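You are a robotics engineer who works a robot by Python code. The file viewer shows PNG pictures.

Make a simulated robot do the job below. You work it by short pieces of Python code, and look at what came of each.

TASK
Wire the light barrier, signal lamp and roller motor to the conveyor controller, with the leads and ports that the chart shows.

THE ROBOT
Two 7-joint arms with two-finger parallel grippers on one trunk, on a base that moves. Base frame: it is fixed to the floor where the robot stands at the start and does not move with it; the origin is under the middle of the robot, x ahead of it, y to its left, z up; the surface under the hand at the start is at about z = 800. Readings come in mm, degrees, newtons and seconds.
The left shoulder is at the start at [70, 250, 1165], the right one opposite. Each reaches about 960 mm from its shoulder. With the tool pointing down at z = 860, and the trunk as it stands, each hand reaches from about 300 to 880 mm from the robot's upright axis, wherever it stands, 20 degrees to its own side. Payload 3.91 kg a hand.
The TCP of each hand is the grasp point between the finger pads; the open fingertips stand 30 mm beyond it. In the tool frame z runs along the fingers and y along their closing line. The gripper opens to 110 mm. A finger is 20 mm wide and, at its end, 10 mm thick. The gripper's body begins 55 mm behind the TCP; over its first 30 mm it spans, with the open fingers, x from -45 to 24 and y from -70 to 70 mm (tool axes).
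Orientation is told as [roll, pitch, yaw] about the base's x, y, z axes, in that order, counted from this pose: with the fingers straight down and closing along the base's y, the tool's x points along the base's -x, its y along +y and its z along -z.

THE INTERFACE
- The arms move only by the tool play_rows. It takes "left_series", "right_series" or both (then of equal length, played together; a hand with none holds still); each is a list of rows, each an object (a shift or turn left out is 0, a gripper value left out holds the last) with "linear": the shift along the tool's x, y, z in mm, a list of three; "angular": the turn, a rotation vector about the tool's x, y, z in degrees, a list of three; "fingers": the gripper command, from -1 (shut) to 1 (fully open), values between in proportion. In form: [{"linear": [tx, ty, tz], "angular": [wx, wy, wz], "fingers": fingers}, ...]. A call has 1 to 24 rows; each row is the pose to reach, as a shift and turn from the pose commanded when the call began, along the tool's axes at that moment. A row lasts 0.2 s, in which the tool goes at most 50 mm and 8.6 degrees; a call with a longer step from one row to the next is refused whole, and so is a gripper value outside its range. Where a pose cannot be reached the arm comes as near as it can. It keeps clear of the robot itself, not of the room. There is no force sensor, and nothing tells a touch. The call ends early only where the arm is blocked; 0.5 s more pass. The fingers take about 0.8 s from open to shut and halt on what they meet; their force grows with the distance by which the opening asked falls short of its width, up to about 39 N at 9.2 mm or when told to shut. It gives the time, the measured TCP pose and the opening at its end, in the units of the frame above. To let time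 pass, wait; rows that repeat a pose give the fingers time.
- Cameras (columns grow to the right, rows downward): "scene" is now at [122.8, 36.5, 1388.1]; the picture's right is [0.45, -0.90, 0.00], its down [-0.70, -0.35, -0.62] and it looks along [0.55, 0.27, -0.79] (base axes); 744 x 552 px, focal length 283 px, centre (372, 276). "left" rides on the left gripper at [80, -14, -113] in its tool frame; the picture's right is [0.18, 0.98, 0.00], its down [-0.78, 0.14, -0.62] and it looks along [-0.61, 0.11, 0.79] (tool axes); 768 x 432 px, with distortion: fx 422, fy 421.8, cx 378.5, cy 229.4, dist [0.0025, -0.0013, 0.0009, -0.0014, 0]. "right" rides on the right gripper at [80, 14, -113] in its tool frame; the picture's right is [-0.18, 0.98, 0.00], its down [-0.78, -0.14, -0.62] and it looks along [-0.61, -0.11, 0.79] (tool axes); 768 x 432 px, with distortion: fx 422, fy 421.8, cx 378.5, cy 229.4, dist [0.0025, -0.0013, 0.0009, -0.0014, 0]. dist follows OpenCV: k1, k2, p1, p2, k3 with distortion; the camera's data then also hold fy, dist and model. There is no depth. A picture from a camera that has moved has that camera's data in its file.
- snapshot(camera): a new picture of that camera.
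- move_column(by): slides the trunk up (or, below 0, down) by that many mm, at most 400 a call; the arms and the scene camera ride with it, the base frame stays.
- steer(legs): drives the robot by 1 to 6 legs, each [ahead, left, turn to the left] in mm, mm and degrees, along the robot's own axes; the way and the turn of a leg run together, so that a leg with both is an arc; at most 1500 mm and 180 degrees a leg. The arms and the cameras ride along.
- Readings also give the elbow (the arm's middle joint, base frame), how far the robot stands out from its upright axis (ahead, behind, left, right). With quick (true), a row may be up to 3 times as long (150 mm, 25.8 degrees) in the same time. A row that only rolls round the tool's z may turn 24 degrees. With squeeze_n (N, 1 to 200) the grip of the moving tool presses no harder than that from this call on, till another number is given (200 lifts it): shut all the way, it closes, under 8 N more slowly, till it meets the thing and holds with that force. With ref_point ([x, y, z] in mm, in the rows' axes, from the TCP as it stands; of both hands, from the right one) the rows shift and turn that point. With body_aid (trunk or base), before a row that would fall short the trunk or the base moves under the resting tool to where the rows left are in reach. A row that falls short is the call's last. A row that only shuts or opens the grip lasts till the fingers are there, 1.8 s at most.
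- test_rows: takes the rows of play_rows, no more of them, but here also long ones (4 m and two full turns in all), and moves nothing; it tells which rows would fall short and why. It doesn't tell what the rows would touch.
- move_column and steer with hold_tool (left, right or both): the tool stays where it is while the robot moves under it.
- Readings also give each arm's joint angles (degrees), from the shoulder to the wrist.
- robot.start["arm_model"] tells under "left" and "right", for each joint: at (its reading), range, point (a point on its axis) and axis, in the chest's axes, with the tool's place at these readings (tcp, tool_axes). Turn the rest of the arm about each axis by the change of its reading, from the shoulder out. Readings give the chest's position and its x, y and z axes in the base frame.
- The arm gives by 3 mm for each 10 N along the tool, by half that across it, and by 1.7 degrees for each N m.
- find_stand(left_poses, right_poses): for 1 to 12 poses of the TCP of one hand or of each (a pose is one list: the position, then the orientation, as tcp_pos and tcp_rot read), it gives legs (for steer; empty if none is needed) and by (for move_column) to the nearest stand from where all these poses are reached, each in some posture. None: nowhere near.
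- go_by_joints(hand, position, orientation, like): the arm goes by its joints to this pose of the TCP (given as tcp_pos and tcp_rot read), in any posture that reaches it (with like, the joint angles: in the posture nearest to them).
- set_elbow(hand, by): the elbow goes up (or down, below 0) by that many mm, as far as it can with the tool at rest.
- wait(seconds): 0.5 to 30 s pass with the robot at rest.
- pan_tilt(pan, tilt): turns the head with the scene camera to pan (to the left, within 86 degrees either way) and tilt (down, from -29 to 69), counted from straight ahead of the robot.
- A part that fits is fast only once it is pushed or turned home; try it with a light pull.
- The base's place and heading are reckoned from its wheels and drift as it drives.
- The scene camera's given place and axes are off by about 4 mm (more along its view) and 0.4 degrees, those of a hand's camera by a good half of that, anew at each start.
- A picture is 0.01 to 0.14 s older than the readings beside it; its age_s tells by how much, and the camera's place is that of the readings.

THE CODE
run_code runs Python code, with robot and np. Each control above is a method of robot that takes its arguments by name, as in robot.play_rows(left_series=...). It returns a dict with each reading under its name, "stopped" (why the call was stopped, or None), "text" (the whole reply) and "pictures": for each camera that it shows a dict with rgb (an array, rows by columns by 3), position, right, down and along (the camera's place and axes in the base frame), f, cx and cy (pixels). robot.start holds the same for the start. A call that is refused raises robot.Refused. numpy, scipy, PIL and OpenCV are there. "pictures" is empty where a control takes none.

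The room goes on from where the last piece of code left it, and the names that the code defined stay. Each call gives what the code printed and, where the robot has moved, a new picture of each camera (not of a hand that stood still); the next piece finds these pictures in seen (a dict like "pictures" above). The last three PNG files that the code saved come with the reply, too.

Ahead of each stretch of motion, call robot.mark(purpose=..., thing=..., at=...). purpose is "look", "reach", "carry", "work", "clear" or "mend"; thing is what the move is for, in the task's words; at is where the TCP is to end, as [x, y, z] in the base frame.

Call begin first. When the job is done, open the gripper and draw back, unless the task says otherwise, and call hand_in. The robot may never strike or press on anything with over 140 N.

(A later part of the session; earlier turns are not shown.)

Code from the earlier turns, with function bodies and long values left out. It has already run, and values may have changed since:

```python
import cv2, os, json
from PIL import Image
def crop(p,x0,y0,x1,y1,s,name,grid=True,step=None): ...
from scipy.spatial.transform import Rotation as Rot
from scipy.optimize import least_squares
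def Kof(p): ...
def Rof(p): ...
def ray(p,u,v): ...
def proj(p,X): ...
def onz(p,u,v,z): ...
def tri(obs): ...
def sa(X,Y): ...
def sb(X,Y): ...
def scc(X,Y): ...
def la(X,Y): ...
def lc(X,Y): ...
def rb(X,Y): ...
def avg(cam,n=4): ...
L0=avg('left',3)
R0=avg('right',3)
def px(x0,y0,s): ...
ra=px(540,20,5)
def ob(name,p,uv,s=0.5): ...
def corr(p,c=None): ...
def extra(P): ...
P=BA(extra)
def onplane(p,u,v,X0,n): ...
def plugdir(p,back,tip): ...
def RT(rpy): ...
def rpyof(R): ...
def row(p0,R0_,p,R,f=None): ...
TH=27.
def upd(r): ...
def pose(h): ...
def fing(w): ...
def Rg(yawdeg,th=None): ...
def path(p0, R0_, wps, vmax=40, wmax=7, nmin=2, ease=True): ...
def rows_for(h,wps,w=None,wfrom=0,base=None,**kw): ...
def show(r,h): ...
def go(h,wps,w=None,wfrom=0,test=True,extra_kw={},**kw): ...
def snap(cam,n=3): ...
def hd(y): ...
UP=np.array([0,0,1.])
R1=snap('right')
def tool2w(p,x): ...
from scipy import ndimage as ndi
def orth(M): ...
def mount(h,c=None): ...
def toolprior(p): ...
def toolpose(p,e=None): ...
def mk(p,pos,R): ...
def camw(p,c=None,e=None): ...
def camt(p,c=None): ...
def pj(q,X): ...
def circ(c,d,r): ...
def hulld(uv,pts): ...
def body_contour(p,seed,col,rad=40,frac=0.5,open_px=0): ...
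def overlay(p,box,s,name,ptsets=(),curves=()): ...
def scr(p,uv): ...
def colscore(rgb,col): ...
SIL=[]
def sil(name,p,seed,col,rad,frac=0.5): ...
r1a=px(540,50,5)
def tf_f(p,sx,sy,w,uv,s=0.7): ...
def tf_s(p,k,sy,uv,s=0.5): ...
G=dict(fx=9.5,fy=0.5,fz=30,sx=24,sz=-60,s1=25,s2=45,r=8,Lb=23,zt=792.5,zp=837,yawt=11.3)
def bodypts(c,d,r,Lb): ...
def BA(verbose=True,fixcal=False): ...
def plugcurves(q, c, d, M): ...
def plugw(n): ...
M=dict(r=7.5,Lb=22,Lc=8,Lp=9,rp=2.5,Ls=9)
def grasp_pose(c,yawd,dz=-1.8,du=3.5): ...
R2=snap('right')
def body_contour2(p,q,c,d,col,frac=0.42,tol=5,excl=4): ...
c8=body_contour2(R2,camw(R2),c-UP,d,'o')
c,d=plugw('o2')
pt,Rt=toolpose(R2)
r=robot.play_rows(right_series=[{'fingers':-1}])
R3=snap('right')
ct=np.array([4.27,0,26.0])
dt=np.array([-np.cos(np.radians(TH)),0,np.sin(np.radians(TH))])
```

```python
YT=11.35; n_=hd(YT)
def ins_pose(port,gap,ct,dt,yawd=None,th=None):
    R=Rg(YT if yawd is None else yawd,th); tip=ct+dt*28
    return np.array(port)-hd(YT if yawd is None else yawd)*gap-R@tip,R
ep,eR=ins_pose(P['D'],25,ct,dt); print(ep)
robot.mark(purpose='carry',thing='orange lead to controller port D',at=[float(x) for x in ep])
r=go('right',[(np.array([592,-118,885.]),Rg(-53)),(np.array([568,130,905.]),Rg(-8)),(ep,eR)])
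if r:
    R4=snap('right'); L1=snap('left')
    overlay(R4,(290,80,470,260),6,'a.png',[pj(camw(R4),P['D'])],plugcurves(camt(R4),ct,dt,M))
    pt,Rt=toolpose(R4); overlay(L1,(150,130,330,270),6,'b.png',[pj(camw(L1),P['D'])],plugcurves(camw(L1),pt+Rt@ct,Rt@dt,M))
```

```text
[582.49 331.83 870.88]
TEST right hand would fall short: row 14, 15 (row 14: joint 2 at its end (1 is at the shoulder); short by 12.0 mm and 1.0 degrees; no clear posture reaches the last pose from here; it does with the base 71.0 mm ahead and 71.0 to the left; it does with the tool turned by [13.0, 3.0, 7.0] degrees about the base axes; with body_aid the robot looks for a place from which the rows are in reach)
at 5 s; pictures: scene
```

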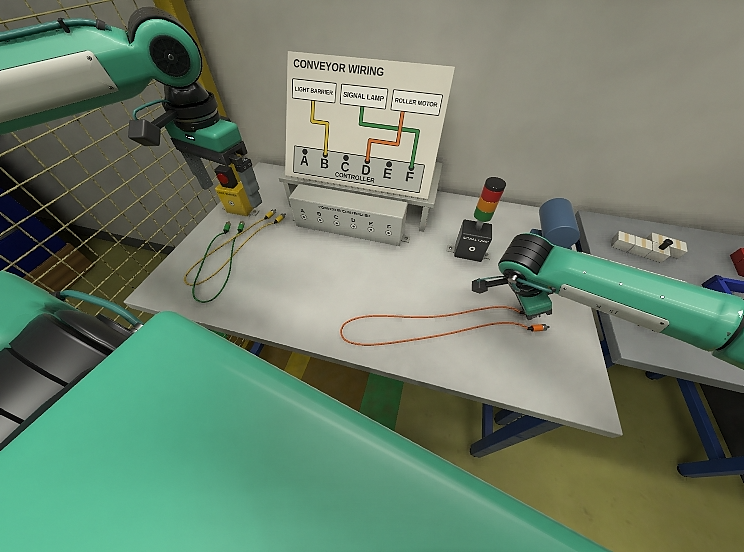

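```python
def ins_pose(port,gap,ct,dt,roll=0,yawd=None):
    y=YT if yawd is None else yawd
    pitch=np.degrees(np.arctan2(dt[2],-dt[0]))
    R=Rot.from_rotvec(hd(y)*np.radians(roll)).as_matrix()@Rg(y,pitch); tip=ct+dt*28
    return np.array(port)-hd(y)*gap-R@tip,R
def test(h,wps,**kw):
    p0,R0_=pose(h); return robot.test_rows(**{h+'_series':[row(p0,R0_,p,R) for p,R in wps]})['text']
for roll in (10,15,20,25,30):
    ep,eR=ins_pose(P['D'],25,ct,dt,roll)
    mid=Rot.from_rotvec(hd(-8)*np.radians(roll*0.6)).as_matrix()@Rg(-8)
    print(roll,test('right',[(np.array([592,-118,885.]),Rg(-53)),(np.array([568,130,905.]),mid),(ep,eR),(ep+n_*45,eR),(ep+n_*45+hd(YT+90)*20,eR),(ep+n_*45+hd(YT+90)*40,eR)])[:260])
```

```text
10 right hand would fall short: row 4, 5, 6 (row 4: joint 2 at its end (1 is at the shoulder); short by 27.0 mm and 0.0 degrees; no clear posture reaches the last pose from here; it does with the base 71.0 mm ahead and 71.0 to the left; it does with the tool turn
15 right hand would fall short: row 5, 6 (row 5: joint 2 at its end (1 is at the shoulder); short by 19.0 mm and 0.0 degrees; no clear posture reaches the last pose from here; it does with the base 71.0 mm ahead and 71.0 to the left; it does with the tool turned 
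20 right hand would fall short: row 5, 6 (row 5: joint 2 at its end (1 is at the shoulder); short by 5.0 mm and 0.0 degrees; no clear posture reaches the last pose from here; it does with the base 71.0 mm ahead and 71.0 to the left; it does with the tool turned b
25 right hand would fall short: row 6 (row 6: joint 2 at its end (1 is at the shoulder); short by 10.0 mm and 0.0 degrees; no clear posture reaches the last pose from here; it does with the base 100.0 mm ahead and 0.0 to the left; it does with the tool turned by 
30 every row is in reach
at 5 s; pictures: scene
```

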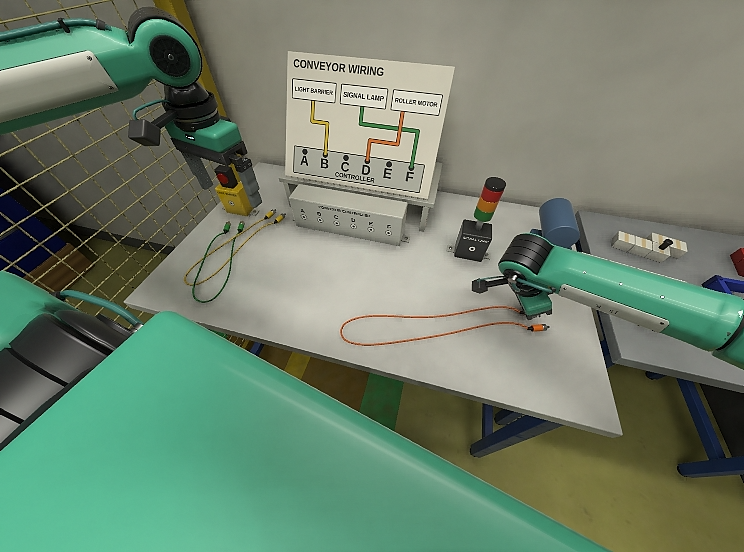

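```python
roll=30
ep,eR=ins_pose(P['D'],25,ct,dt,roll)
mid=Rot.from_rotvec(hd(-8)*np.radians(roll*0.6)).as_matrix()@Rg(-8)
robot.mark(purpose='carry',thing='orange lead to controller port D',at=[float(x) for x in ep])
r=go('right',[(np.array([592,-118,885.]),Rg(-53)),(np.array([568,130,900.]),mid),(ep,eR)])
if r:
    R4=snap('right'); L1=snap('left')
    overlay(R4,(290,80,470,260),6,'a.png',[pj(camw(R4),P['D'])],plugcurves(camt(R4),ct,dt,M))
    pt,Rt=toolpose(R4); overlay(L1,(150,130,330,270),6,'b.png',[pj(camw(L1),P['D'])],plugcurves(camw(L1),pt+Rt@ct,Rt@dt,M))
    Image.fromarray(L1['rgb']).save('c.png')
```

```text
stopped None t 8.7 right [584.6, 319.6, 866.4] [33.0, -23.2, -2.8] w 12.9 elbow [443.2, -143.6, 1066.7] q [75.9, -12.5, -95.7, 68.1, -124.3, 48.1, -92.2]
rows 15 err [-0.36  0.08 -1.12] [ 0.05 -0.05  0.17]
at 9 s; pictures: scene, right, a.png, b.png, c.png
```

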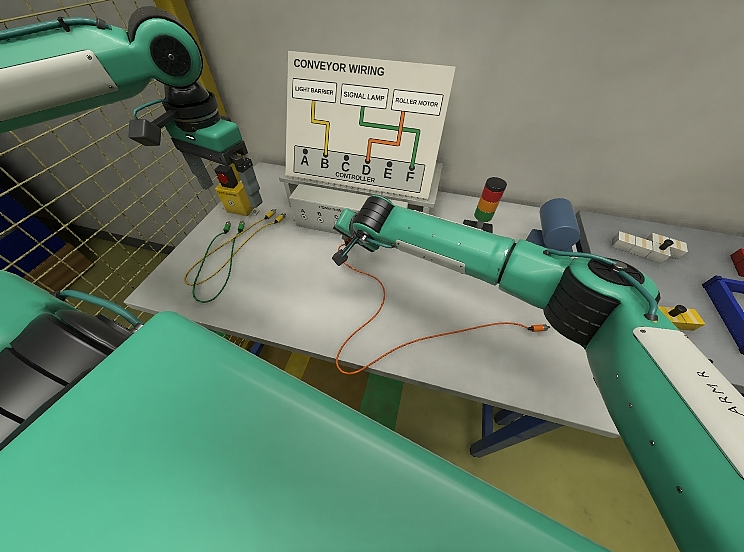

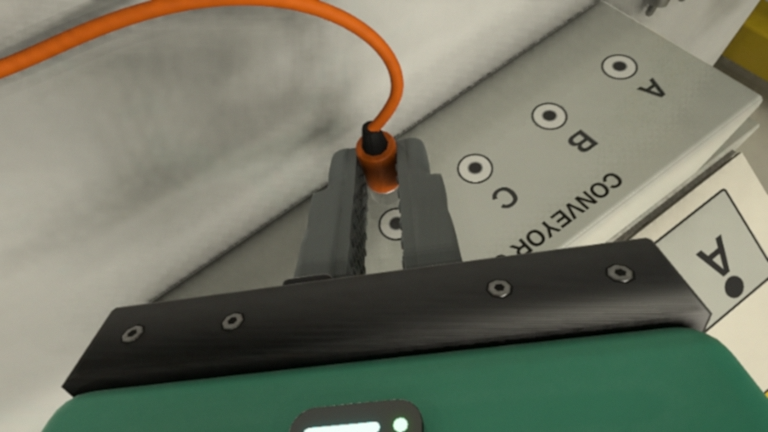

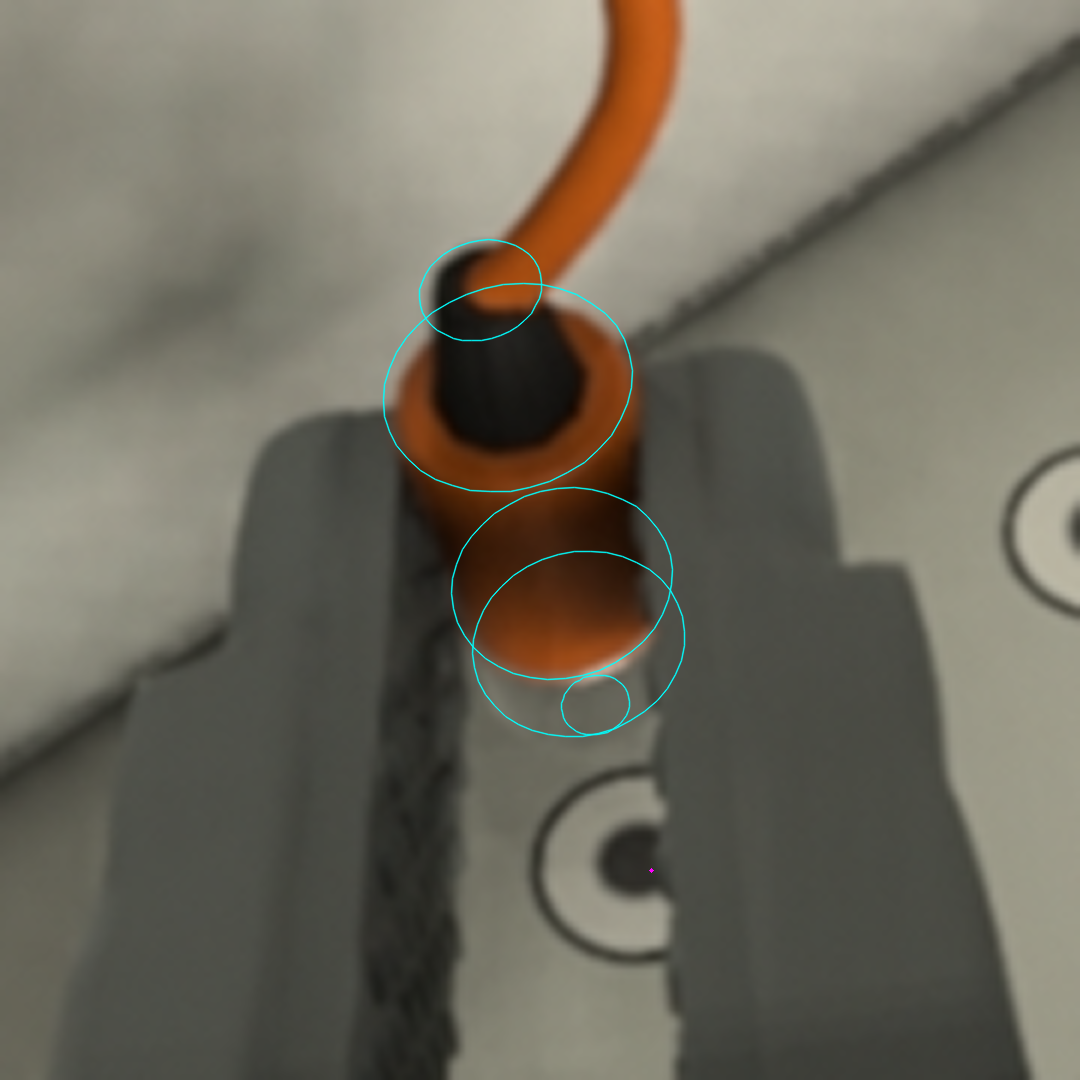

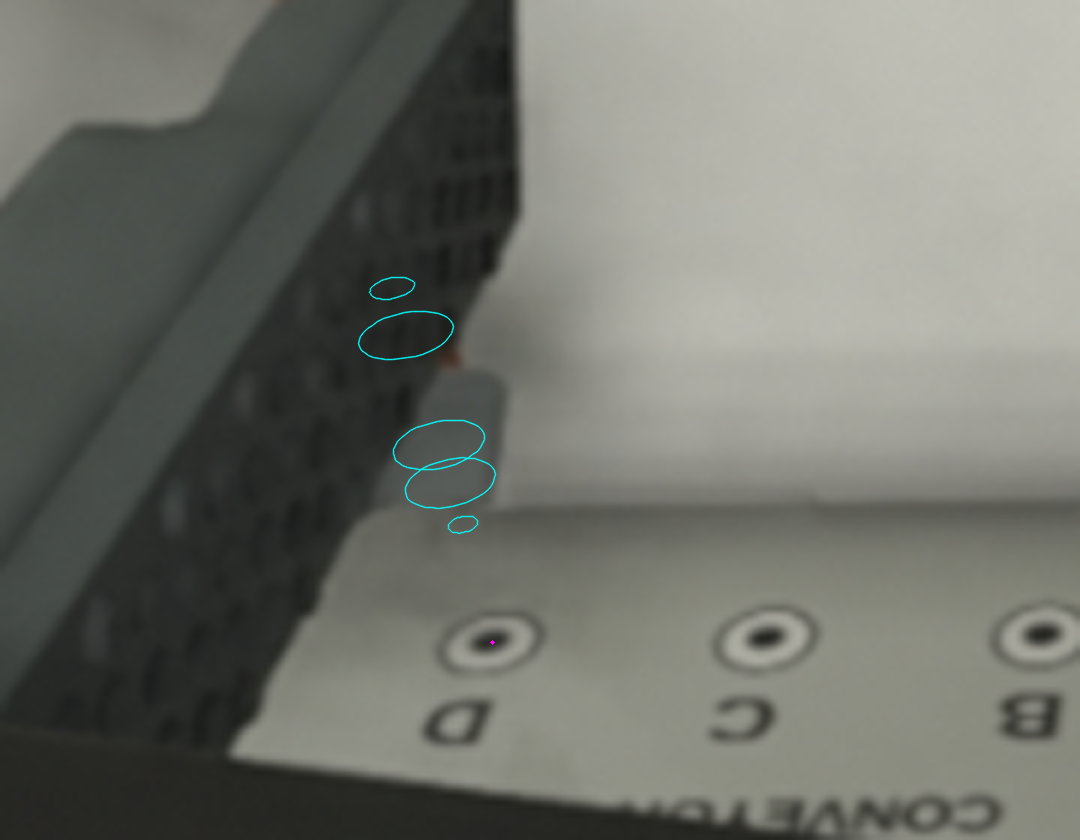

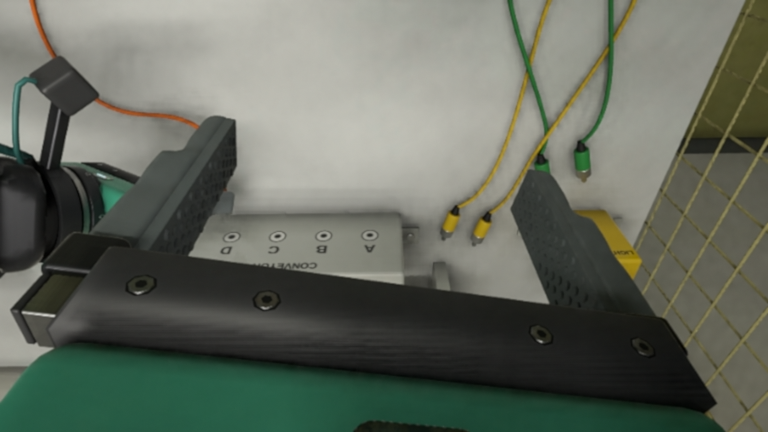

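```python
def ringfit(p,X,yawd=None,rr=(7.6,11.6),dark=True,name=None,arc=None):
    # rectify the face about X, fit a circle to the edge of the bright disc; returns pixel of the centre, radius on the assumed plane
    q=camw(p); y=YT if yawd is None else yawd; a=hd(y-90); b=UP; X=np.array(X,float)
    g=cv2.cvtColor(p['rgb'],cv2.COLOR_RGB2GRAY).astype(float)
    def samp(u,v):
        uv=pj(q,X+u[...,None]*a+v[...,None]*b); return ndi.map_coordinates(g,[uv[...,1],uv[...,0]],order=3,mode='nearest')
    # coarse: dark dot inside a bright disc
    U,V=np.meshgrid(np.arange(-22,22.01,.25),np.arange(-22,22.01,.25)); I=samp(U,V)
    k=np.hypot(*np.meshgrid(np.arange(-11,11.01,.25),np.arange(-11,11.01,.25))); Kk=np.zeros_like(k)
    for m,w in((k<2.5,-1),((k>4.2)&(k<7.5),1.6),((k>8.8)&(k<10),-.6)): Kk[m]=w/m.sum()
    sc_=cv2.filter2D(I,-1,Kk); sc_[np.hypot(U,V)>9]=-1e9; i=np.unravel_index(sc_.argmax(),sc_.shape); c=np.array([U[i],V[i]])
    th=np.linspace(0,2*np.pi,72,endpoint=False); rs=np.arange(6.5,11,.05)
    for it in range(3):
        Pr=samp(c[0]+np.cos(th)[:,None]*rs,c[1]+np.sin(th)[:,None]*rs)
        gr=ndi.gaussian_filter1d(Pr,3,axis=1,order=1); j=gr.argmin(1); st=-gr.min(1)
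        pts=c+np.c_[np.cos(th),np.sin(th)]*rs[j][:,None]; ok=(st>0.55*np.percentile(st,75))&(j>2)&(j<len(rs)-3)
        if arc is not None: ok&=((np.degrees(th)-arc[0])%360)<((arc[1]-arc[0])%360)
        s=least_squares(lambda x:np.linalg.norm(pts[ok]-x[:2],axis=1)-x[2],[*c,8.7],loss='cauchy',f_scale=0.1); c=s.x[:2]
    uv=pj(q,X+c[0]*a+c[1]*b)
    im=cv2.resize(np.clip(I[::-1],0,255).astype(np.uint8),None,fx=2,fy=2); im=cv2.cvtColor(im,cv2.COLOR_GRAY2RGB)
    for t in pts[ok]: cv2.circle(im,(int((t[0]+22)*8+1),int((22-t[1])*8+1)),1,(255,0,255),-1)
    cv2.circle(im,(int((c[0]+22)*8+1),int((22-c[1])*8+1)),2,(0,255,255),-1)
    return uv,s.x[2],c,im
ims=[]
for n in 'ABCD':
    uv,rad,c,im=ringfit(R4,P[n]); ims.append(im); print(n,uv,rad,c); ob(n,R4,uv,0.25)
uv,rad,c,im=ringfit(R1,P['motor']); print('motor',uv,rad,c,r1a(297,772)); ims.append(im)
uv,rad,c,im=ringfit(R0,P['F']); print('F',uv,rad,c,ra(450,351)); ims.append(im)
Image.fromarray(np.vstack([np.hstack(ims[:3]),np.hstack(ims[3:])])).save('a.png')
BA()
pt,Rt=toolpose(R4); print('D in tool',Rt.T@(P['D']-pt),'normal in tool',Rt.T@hd(G['yawt']))
im=np.clip((R4['rgb']/255.)**0.7*255,0,255).astype(np.uint8); q=dict(R4); q['rgb']=im
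crop(q,340,105,420,245,8,'b.png')
```

```text
A [618.88  66.26] 7.905941779440573 [ 2.17 -1.18]
B [548.82 115.58] 7.806762033883483 [ 1.61 -1.22]
C [474.51 167.96] 7.901568526340738 [ 1.14 -1.23]
D [395.87 223.34] 7.897168054527573 [ 0.47 -1.26]
motor [598.99 204.1 ] 7.878400752700326 [-0.02  0.14] (598.9, 203.9)
F [629.53  90.12] 7.500272451985652 [0.26 0.83] (629.5, 89.7)
scene [ 2.96  0.57  7.47  0.2   0.36 -0.3 ] [2.29 2.52 1.35 0.18 0.15 0.1 ]
left [-1.81 -0.35 -0.31 -0.18 -0.06 -0.23] [0.32 0.47 0.65 0.13 0.11 0.06]
right [-0.53  2.06 -2.98  0.29  0.1  -0.01] [0.29 0.48 0.66 0.13 0.1  0.06]
{'fx': (np.float64(9.52), np.float64(0.15)), 'fy': (np.float64(0.6), np.float64(0.2)), 'fz': (np.float64(30.13), np.float64(0.47)), 'sx': (np.float64(23.2), np.float64(0.67)), 'sz': (np.float64(-63.2), np.float64(0.77)), 's1': (np.float64(25.16), np.float64(0.3)), 's2': (np.float64(45.85), np.float64(0.54)), 'r': (np.float64(6.99), np.float64(0.06)), 'Lb': (np.float64(21.2), np.float64(0.28)), 'zt': (np.float64(800.61), np.float64(1.12)), 'zp': (np.float64(844.27), np.float64(0.91)), 'yawt': (np.float64(11.3), np.float64(0.17))}
B [624.   442.18 844.27] [0.86 0.61 0.91]
D [643.55 344.2  844.28] [0.82 0.57 0.91]
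F [663.16 246.13 844.27] [0.85 0.59 0.92]
bar [567.06 721.27 844.27] [3.86 5.63 4.1 ]
lamp [708.67  25.98 843.8 ] [1.8  0.69 2.7 ]
motor [ 742.2  -149.13  845.21] [2.45 1.64 1.5 ]
g2 [501.6  696.37  31.53] [1.06 1.14 1.96]
o1 [ 569.62 -166.79  -58.91] [0.63 1.03 0.8 ]
o2 [ 604.05 -145.45  -59.23] [0.69 0.95 0.5 ]
y1 [605.28 585.06  -2.47] [1.22 0.85 2.44]
y2 [607.   623.61  -2.34] [1.26 0.96 2.58]
e [[0.2, 0.4, 0.1], [0.3, 0.2, 0.1], [-0.3, 0.5, -0.8], [-0.7, 0.1, 0.7], [0.3, -1.0, 0.1]]
  sil o2 0.05 0.28
  sil o1 0.07 0.44
  sil o1 0.05 0.29
  sil o2 0.02 0.25
  sil y1 -0.31 0.29
  sil y2 -0.31 0.3
  sil g2 -0.51 0.26
  sil o2 0.21 0.57
cost 89.21453591204417
D in tool [-44.47  -0.15  50.67] normal in tool [-0.89 -0.    0.45]
at 9 s; pictures: a.png, b.png
```

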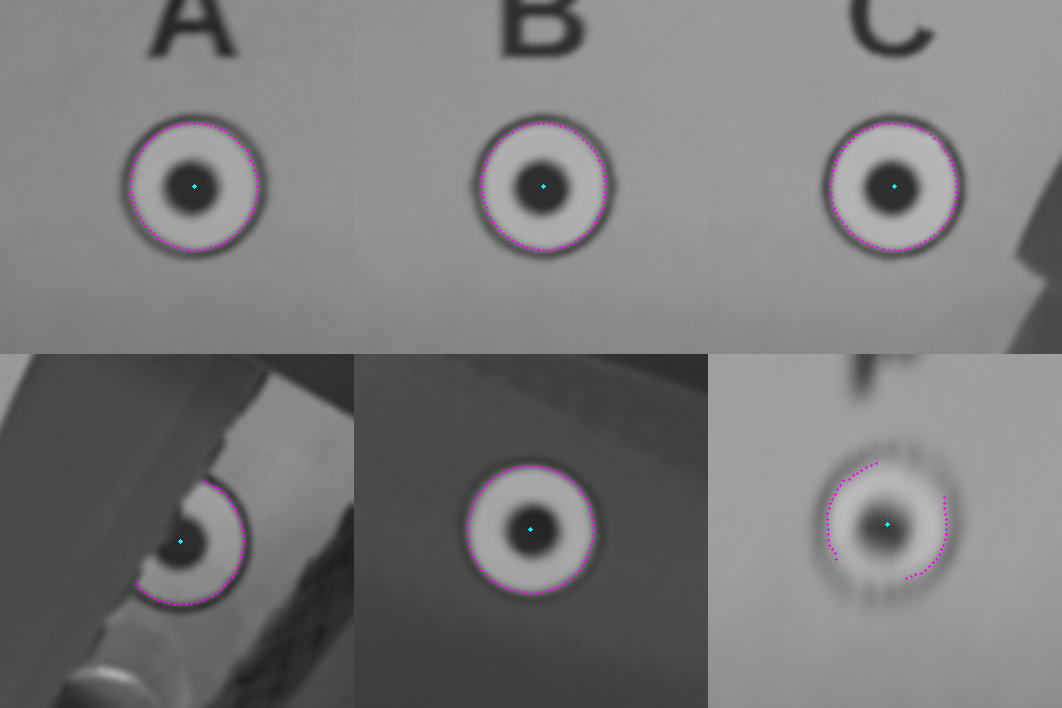

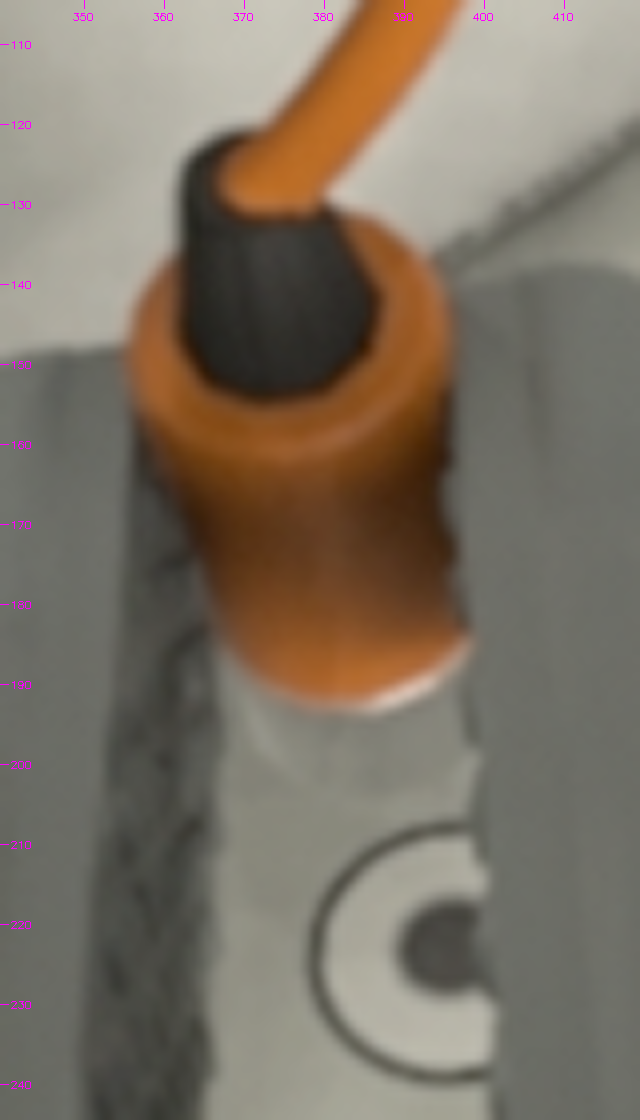

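```python
c,d=plugw('o2'); pt,Rt=toolpose(R2); ct0=Rt.T@(c-pt); dt0=Rt.T@d; print(ct0,dt0)
upt=np.array([-np.sin(np.radians(TH)),0,-np.cos(np.radians(TH))])
ct=ct0+upt*0.25; ct[1]=0.35; dt=np.array([dt0[0],0,dt0[2]]); dt/=np.linalg.norm(dt)
def offs(p,port,ct,dt):
    pt,Rt=toolpose(p); v=Rt.T@(port-pt)-ct; s=v@dt; e=v-s*dt
    return s-28,e
gap,e=offs(R4,P['D'],ct,dt); print(gap,e)
def lin(h,pts,f=None,**kw):
    rows=[{'linear':[float(x) for x in v]} for v in pts]
    if f is not None:
        for q in rows: q['fingers']=float(f)
    r=robot.play_rows(**{h+'_series':rows},**kw); upd(r); show(r,h); return r
def tcp_after(h,v): p,R=pose(h); return [float(x) for x in p+R@np.array(v)]
v=e+dt*(gap-2)
robot.mark(purpose='carry',thing='orange lead to controller port D',at=tcp_after('right',v))
r=lin('right',[e*.6+dt*(gap-2)*.4,e+dt*(gap-2)*.8,v])
R5=snap('right'); L2=snap('left')
overlay(R5,(320,100,450,240),8,'a.png',[pj(camw(R5),P['D'])],plugcurves(camt(R5),ct,dt,M))
pt,Rt=toolpose(R5); overlay(L2,(190,180,290,260),10,'b.png',[pj(camw(L2),P['D'])],[])
print(offs(R5,P['D'],ct,dt), R5['position']-R4['position'],R5['tcp'][0]-R4['tcp'][0],R4['tcp'][1]@v)
```

```text
[ 3.96 -0.65 26.58] [-0.89 -0.01  0.45]
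26.095237374226073 [-0.12 -0.5  -0.23]
stopped None t 9.6 right [607.1, 324.1, 866.8] [33.1, -23.1, -2.6] w 13.2 elbow [444.7, -133.9, 1071.7] q [75.9, -14.1, -95.0, 62.5, -120.6, 46.3, -97.6]
(np.float64(2.5087935623622144), array([-0.06, -1.3 , -0.12])) [22.3  5.7  1.7] [22.5  4.5  0.4] [23.72  4.26  0.01]
at 10 s; pictures: scene, right, a.png, b.png
```

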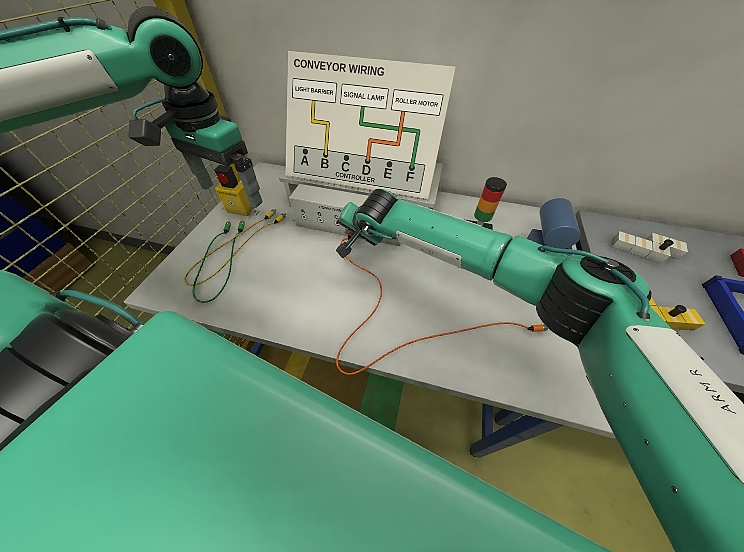

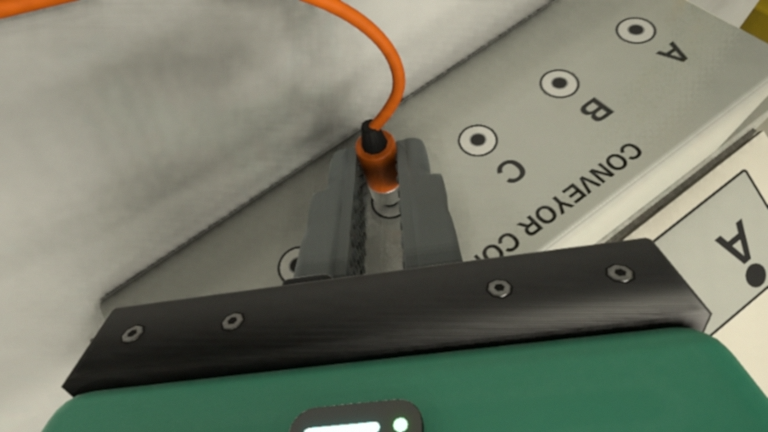

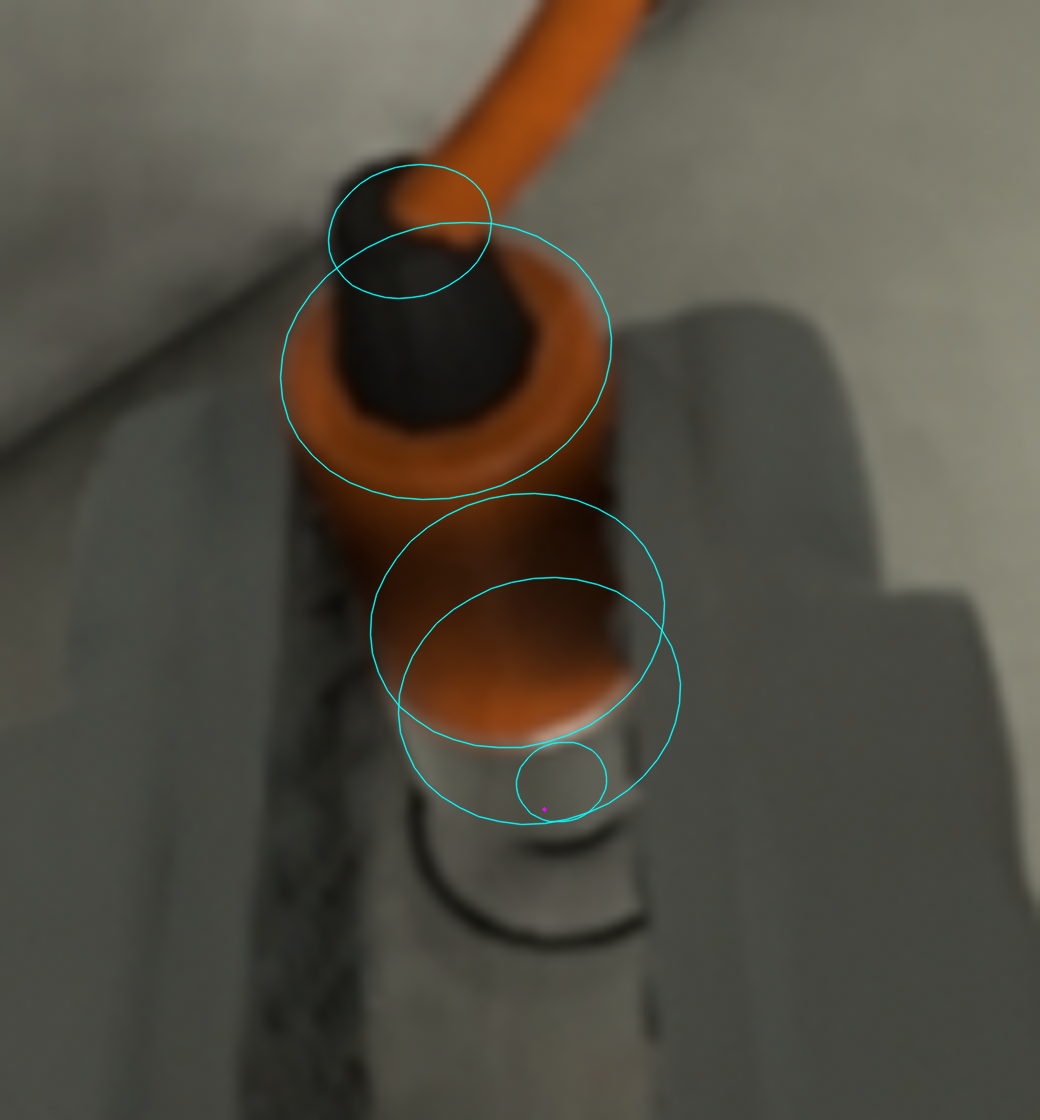

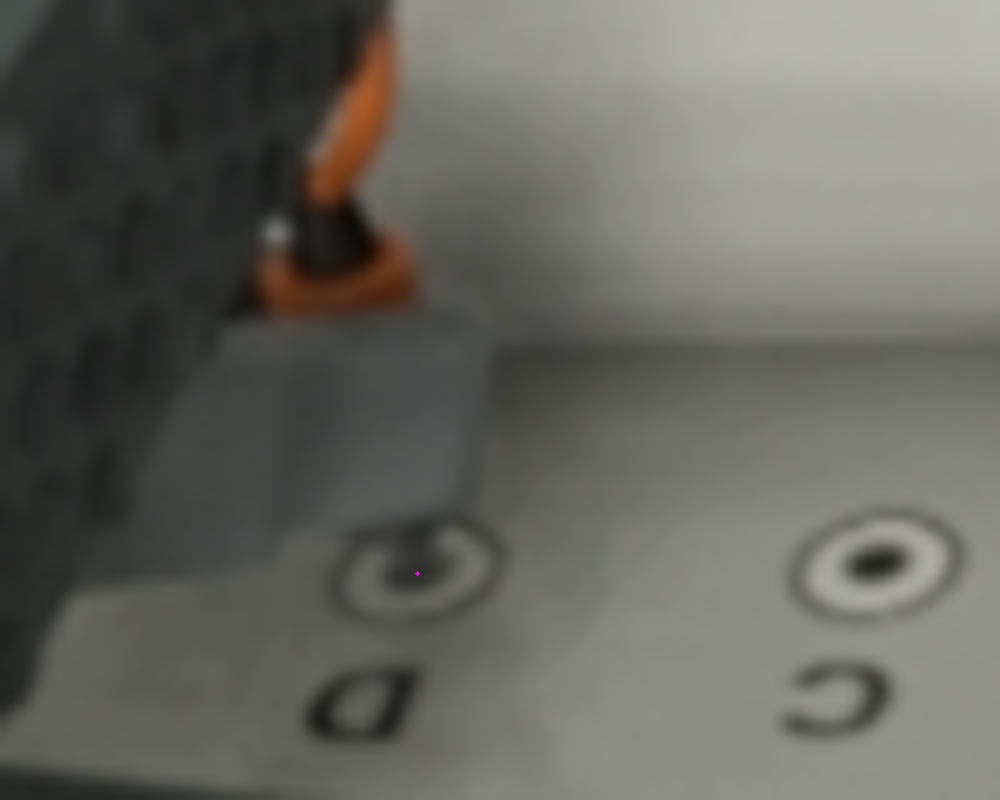

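```python
def locate(p,names,arcs={},w=0.25):
    obs=[]
    for it in range(2):
        obs=[(n,*ringfit(p,P[n],arc=arcs.get(n))[:2]) for n in names]
        def res(e):
            q=camw(p,None,e); return np.concatenate([e/np.array([1,1,1,.08,.08,.08])]+[(pj(q,P[n])-uv)/w for n,uv,_ in obs])
        s=least_squares(res,p.get('e',np.zeros(6))); p['e']=s.x
    print('e',s.x,'res',s.fun[6:],'rad',[round(o[2],2) for o in obs]); return obs
locate(R5,'ABC'); print(offs(R5,P['D'],ct,dt), toolpose(R5)[0]-toolpose(R4)[0])
def gam(p,g=0.7):
    q=dict(p); q['rgb']=np.clip((p['rgb']/255.)**g*255,0,255).astype(np.uint8); return q
def side(ps,box,s,name,g=0.7,cur=None):
    ims=[]
    for p in ps:
        im=overlay(gam(p,g),box,s,None,[],cur or [])
        for y in range(box[1]//10*10+10,box[3],10):
            Y=int((y-box[1]+.5)*s); cv2.line(im,(0,Y),(14,Y),(255,0,255),1); cv2.putText(im,str(y),(16,Y+4),0,0.35,(255,0,255),1)
        for x in range(box[0]//10*10+10,box[2],10):
            X=int((x-box[0]+.5)*s); cv2.line(im,(X,0),(X,10),(255,0,255),1); cv2.putText(im,str(x),(X-12,22),0,0.35,(255,0,255),1)
        ims.append(im)
    Image.fromarray(np.hstack(ims)).save(name)
side([R3,R4,R5],(348,112,410,226),8,'a.png')
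```

```text
e [ 0.16 -0.8  -0.43 -0.04 -0.02  0.06] res [ 0.45  0.66  0.12 -0.01 -0.64 -0.59] rad [np.float64(7.99), np.float64(7.88), np.float64(7.97)]
(np.float64(2.5066156735568406), array([-0.04, -0.39, -0.07])) [23.18  4.39  0.06]
at 10 s; pictures: a.png
```

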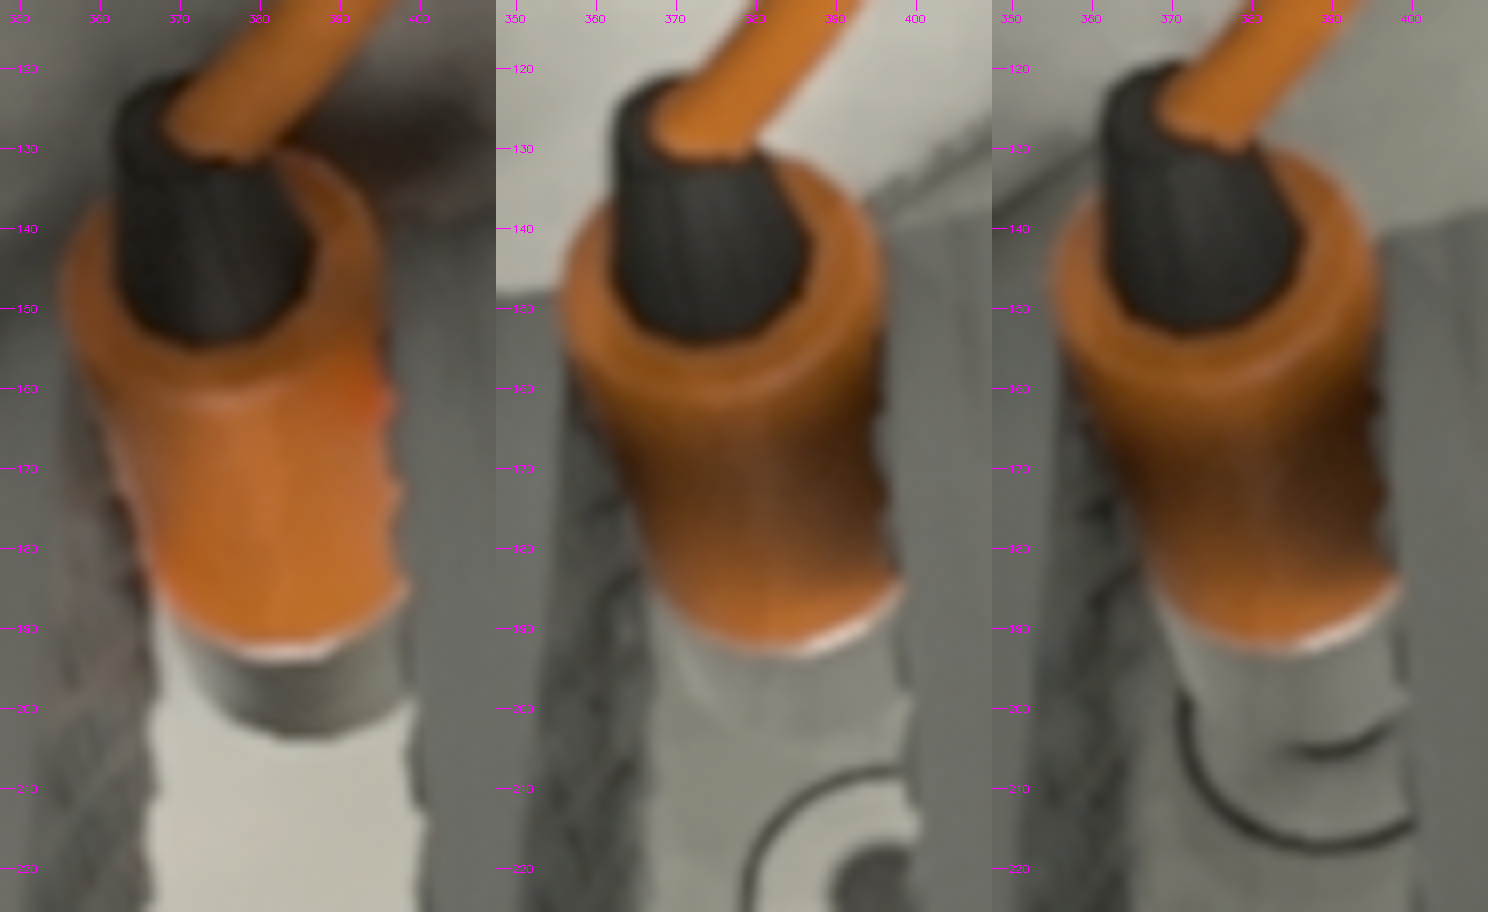

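```python
L2=snap('left',8); L2['e']=L0['e'].copy()
pt,Rt=toolpose(R5)
a=overlay(gam(L2,0.8),(205,195,260,250),14,None,[pj(camw(L2),P['D'])],plugcurves(camw(L2),pt+Rt@ct,Rt@dt,M))
b=overlay(gam(L2,0.8),(205,195,260,250),14,None)
Image.fromarray(np.hstack([a,b])).save('a.png')
```

```text
at 10 s; pictures: a.png
```

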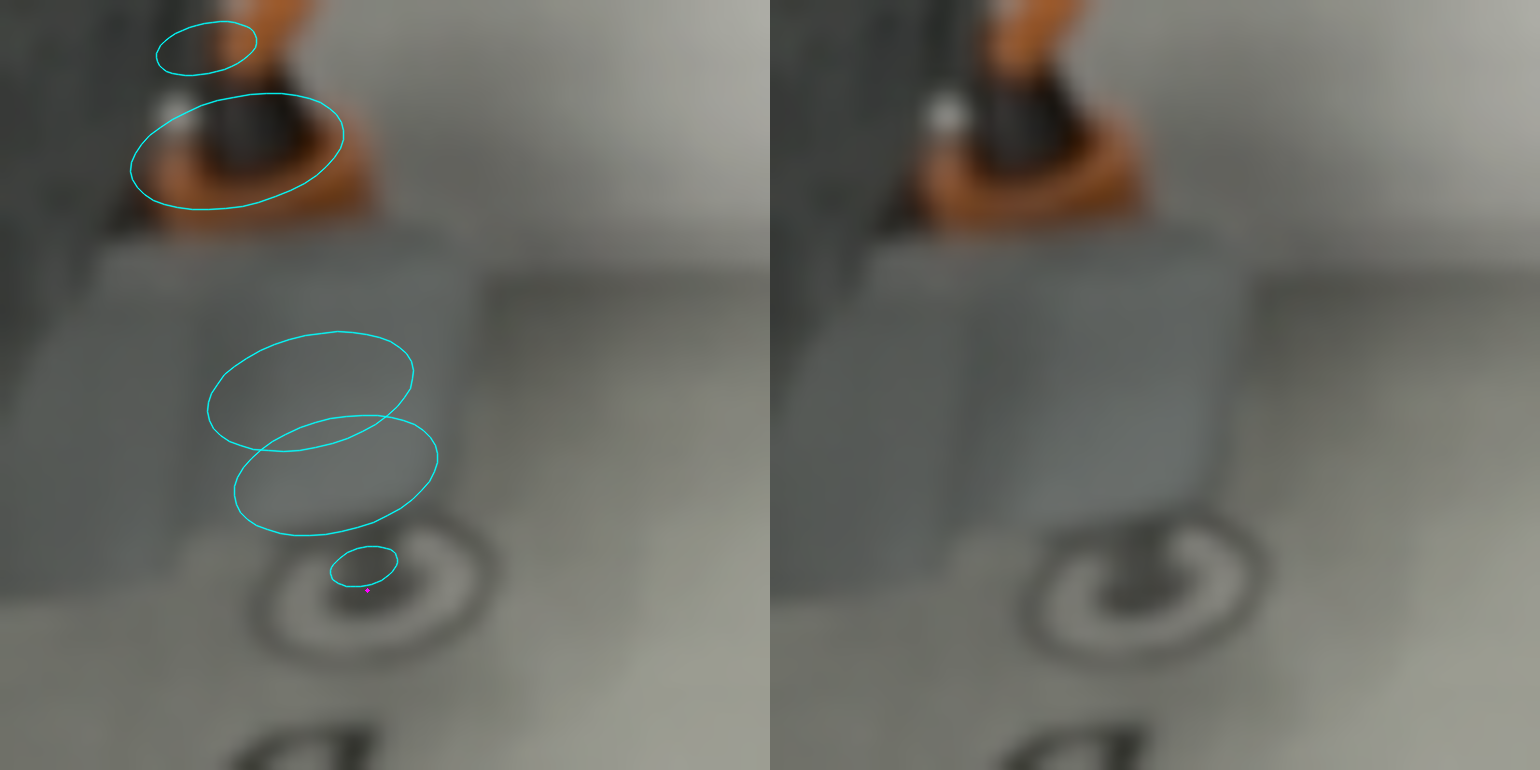

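```python
v=dt*7+upt*0.9+np.array([0,-0.3,0])
robot.mark(purpose='work',thing='press the orange plug into port D',at=tcp_after('right',v))
r=lin('right',[dt*2+upt*0.9+np.array([0,-0.3,0]),dt*4.5+upt*0.9+np.array([0,-0.3,0]),v])
R6=snap('right'); L3=snap('left',6)
locate(R6,'ABC'); print(offs(R6,P['D'],ct,dt))
side([R4,R5,R6],(348,112,410,226),8,'a.png')
side([L2,L3],(205,195,260,250),14,'b.png')
```

```text
stopped None t 10.4 right [610.6, 325.9, 865.9] [33.0, -22.7, -2.3] w 13.2 elbow [439.5, -127.3, 1071.4] q [75.9, -14.4, -94.6, 61.0, -118.8, 46.1, -99.9]
e [ 0.32 -1.04  0.11 -0.03 -0.01  0.03] res [ 0.36  0.38  0.03 -0.09 -0.45 -0.18] rad [np.float64(7.99), np.float64(7.9), np.float64(7.97)]
(np.float64(-1.0098098332579788), array([-0.03, -0.59, -0.07]))
at 10 s; pictures: scene, right, a.png, b.png
```

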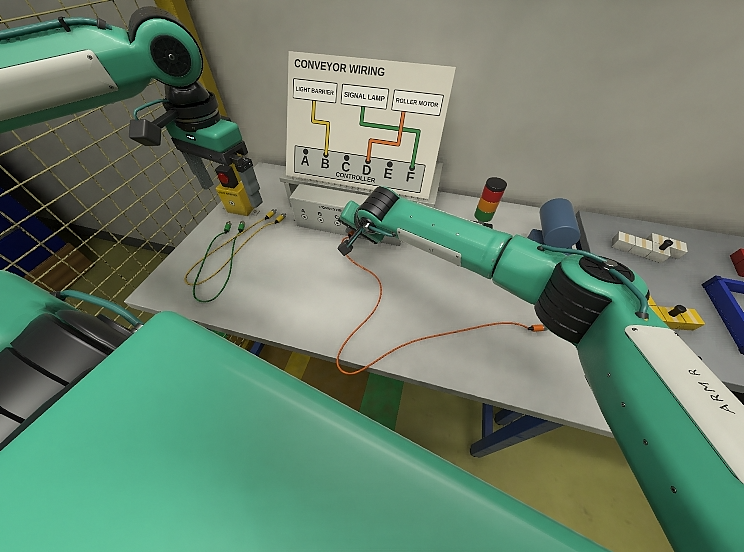

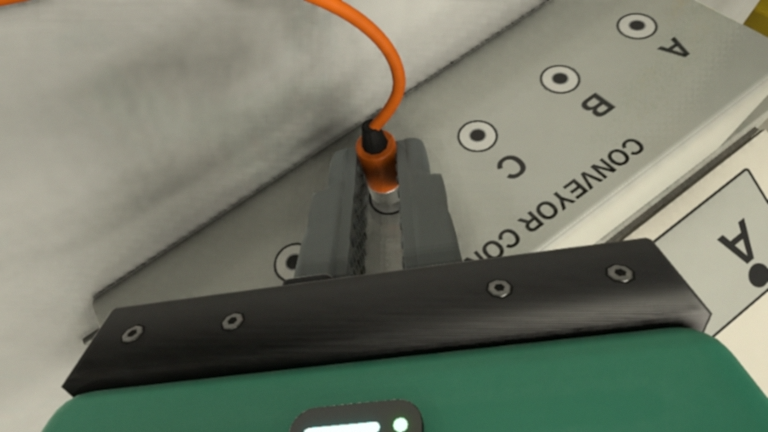

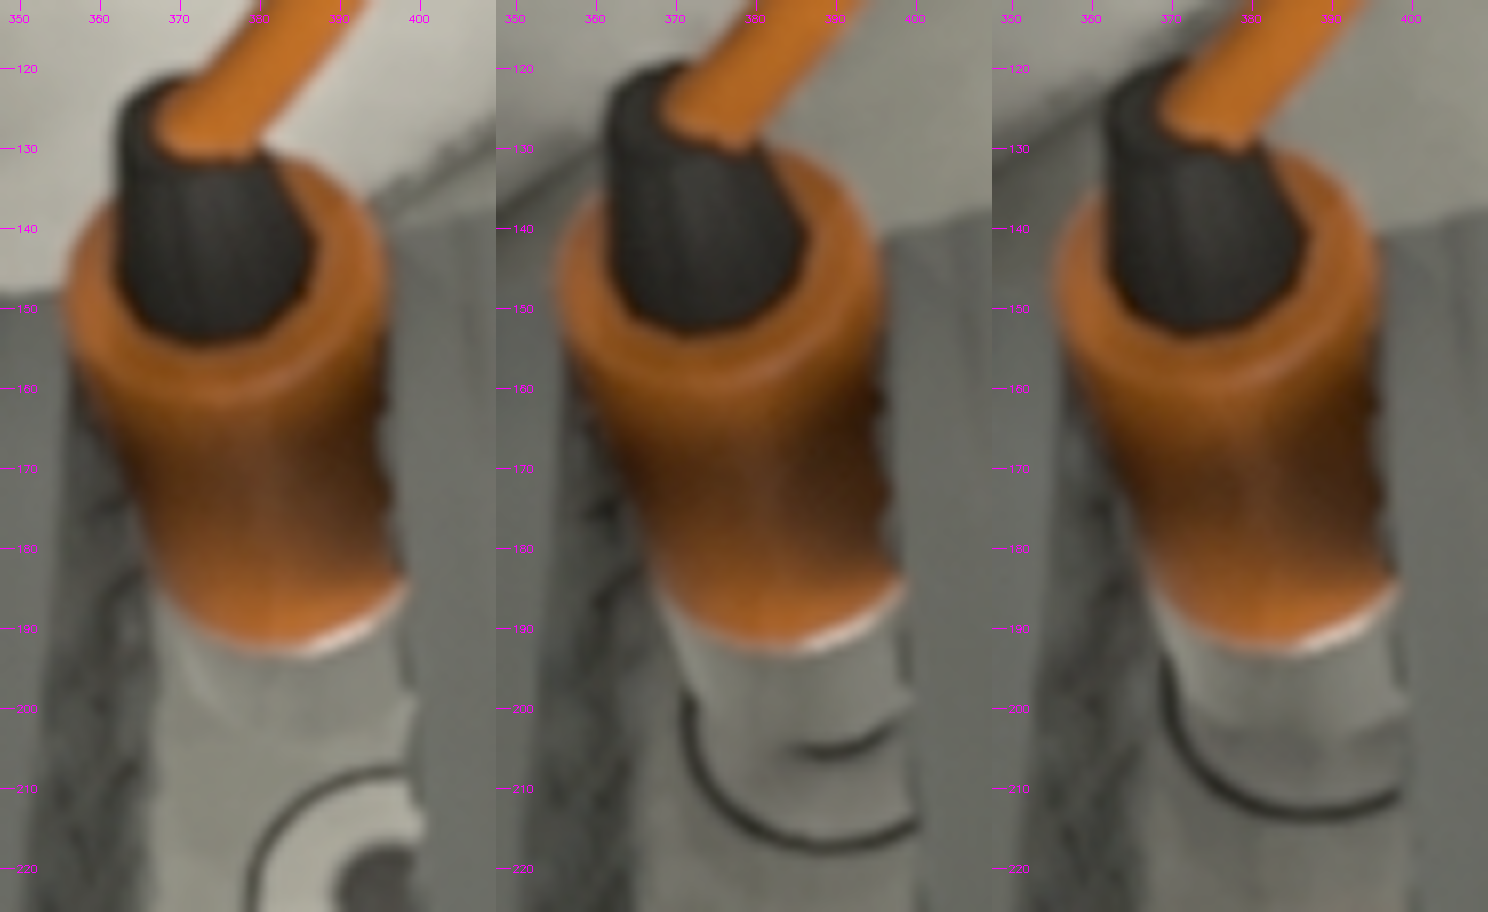

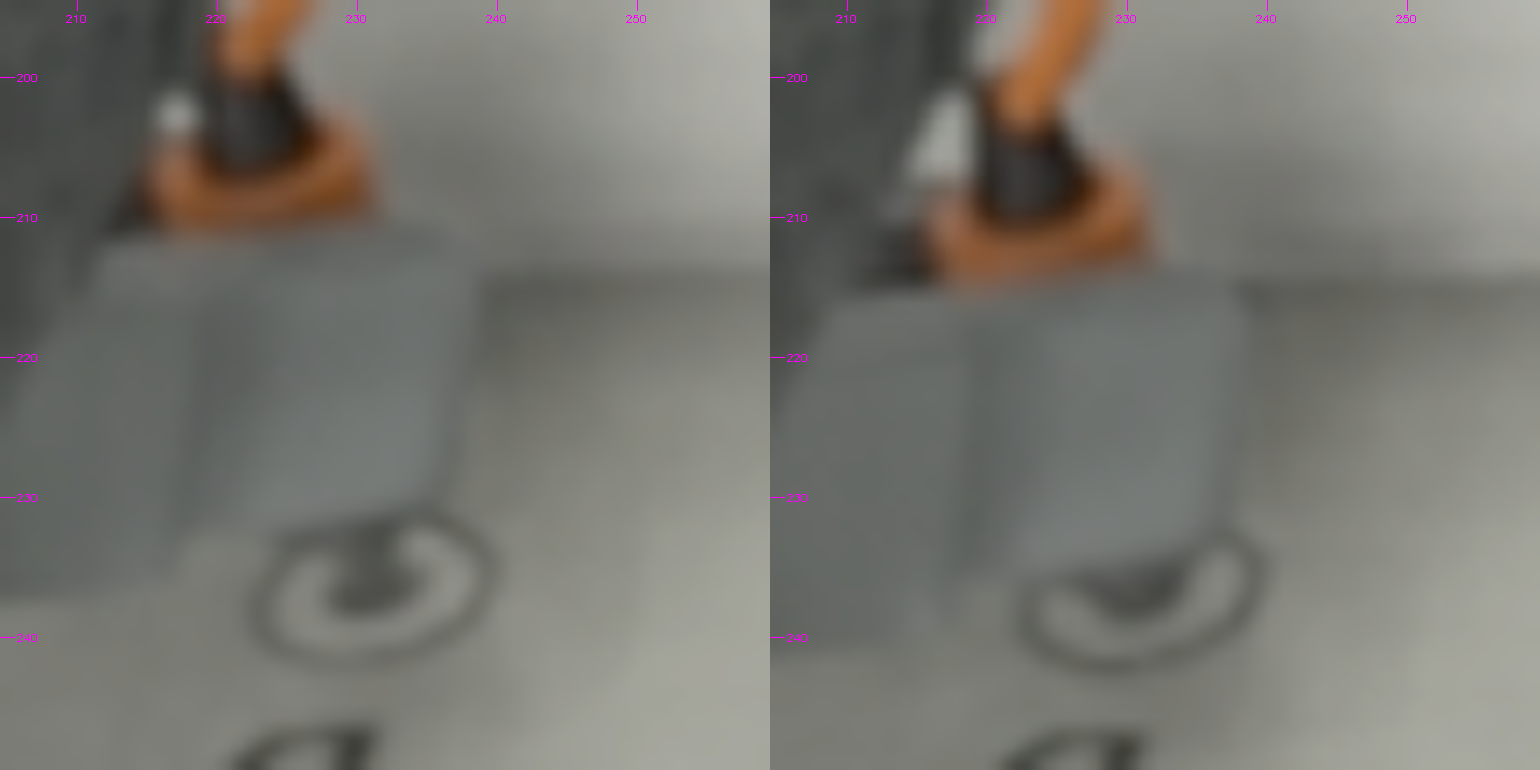

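```python
v=dt*6
robot.mark(purpose='work',thing='press the orange plug into port D',at=tcp_after('right',v))
r=lin('right',[dt*2,dt*4,v])
R7=snap('right'); L4=snap('left',6)
locate(R7,'ABC'); print(offs(R7,P['D'],ct,dt))
side([R5,R6,R7],(348,112,410,226),8,'a.png')
side([L3,L4],(205,195,260,250),14,'b.png')
```

```text
stopped None t 11.2 right [615.4, 325.0, 866.5] [33.0, -22.5, -2.1] w 13.2 elbow [441.0, -130.0, 1071.3] q [75.9, -14.7, -94.4, 59.8, -117.9, 45.9, -101.2]
e [-0.51  0.31  0.19 -0.02  0.    0.01] res [ 0.08  0.05  0.13  0.09 -0.16 -0.17] rad [np.float64(8.0), np.float64(7.89), np.float64(7.99)]
(np.float64(-5.153670501138453), array([ 0.19, -0.51,  0.37]))
at 11 s; pictures: scene, right, a.png, b.png
```

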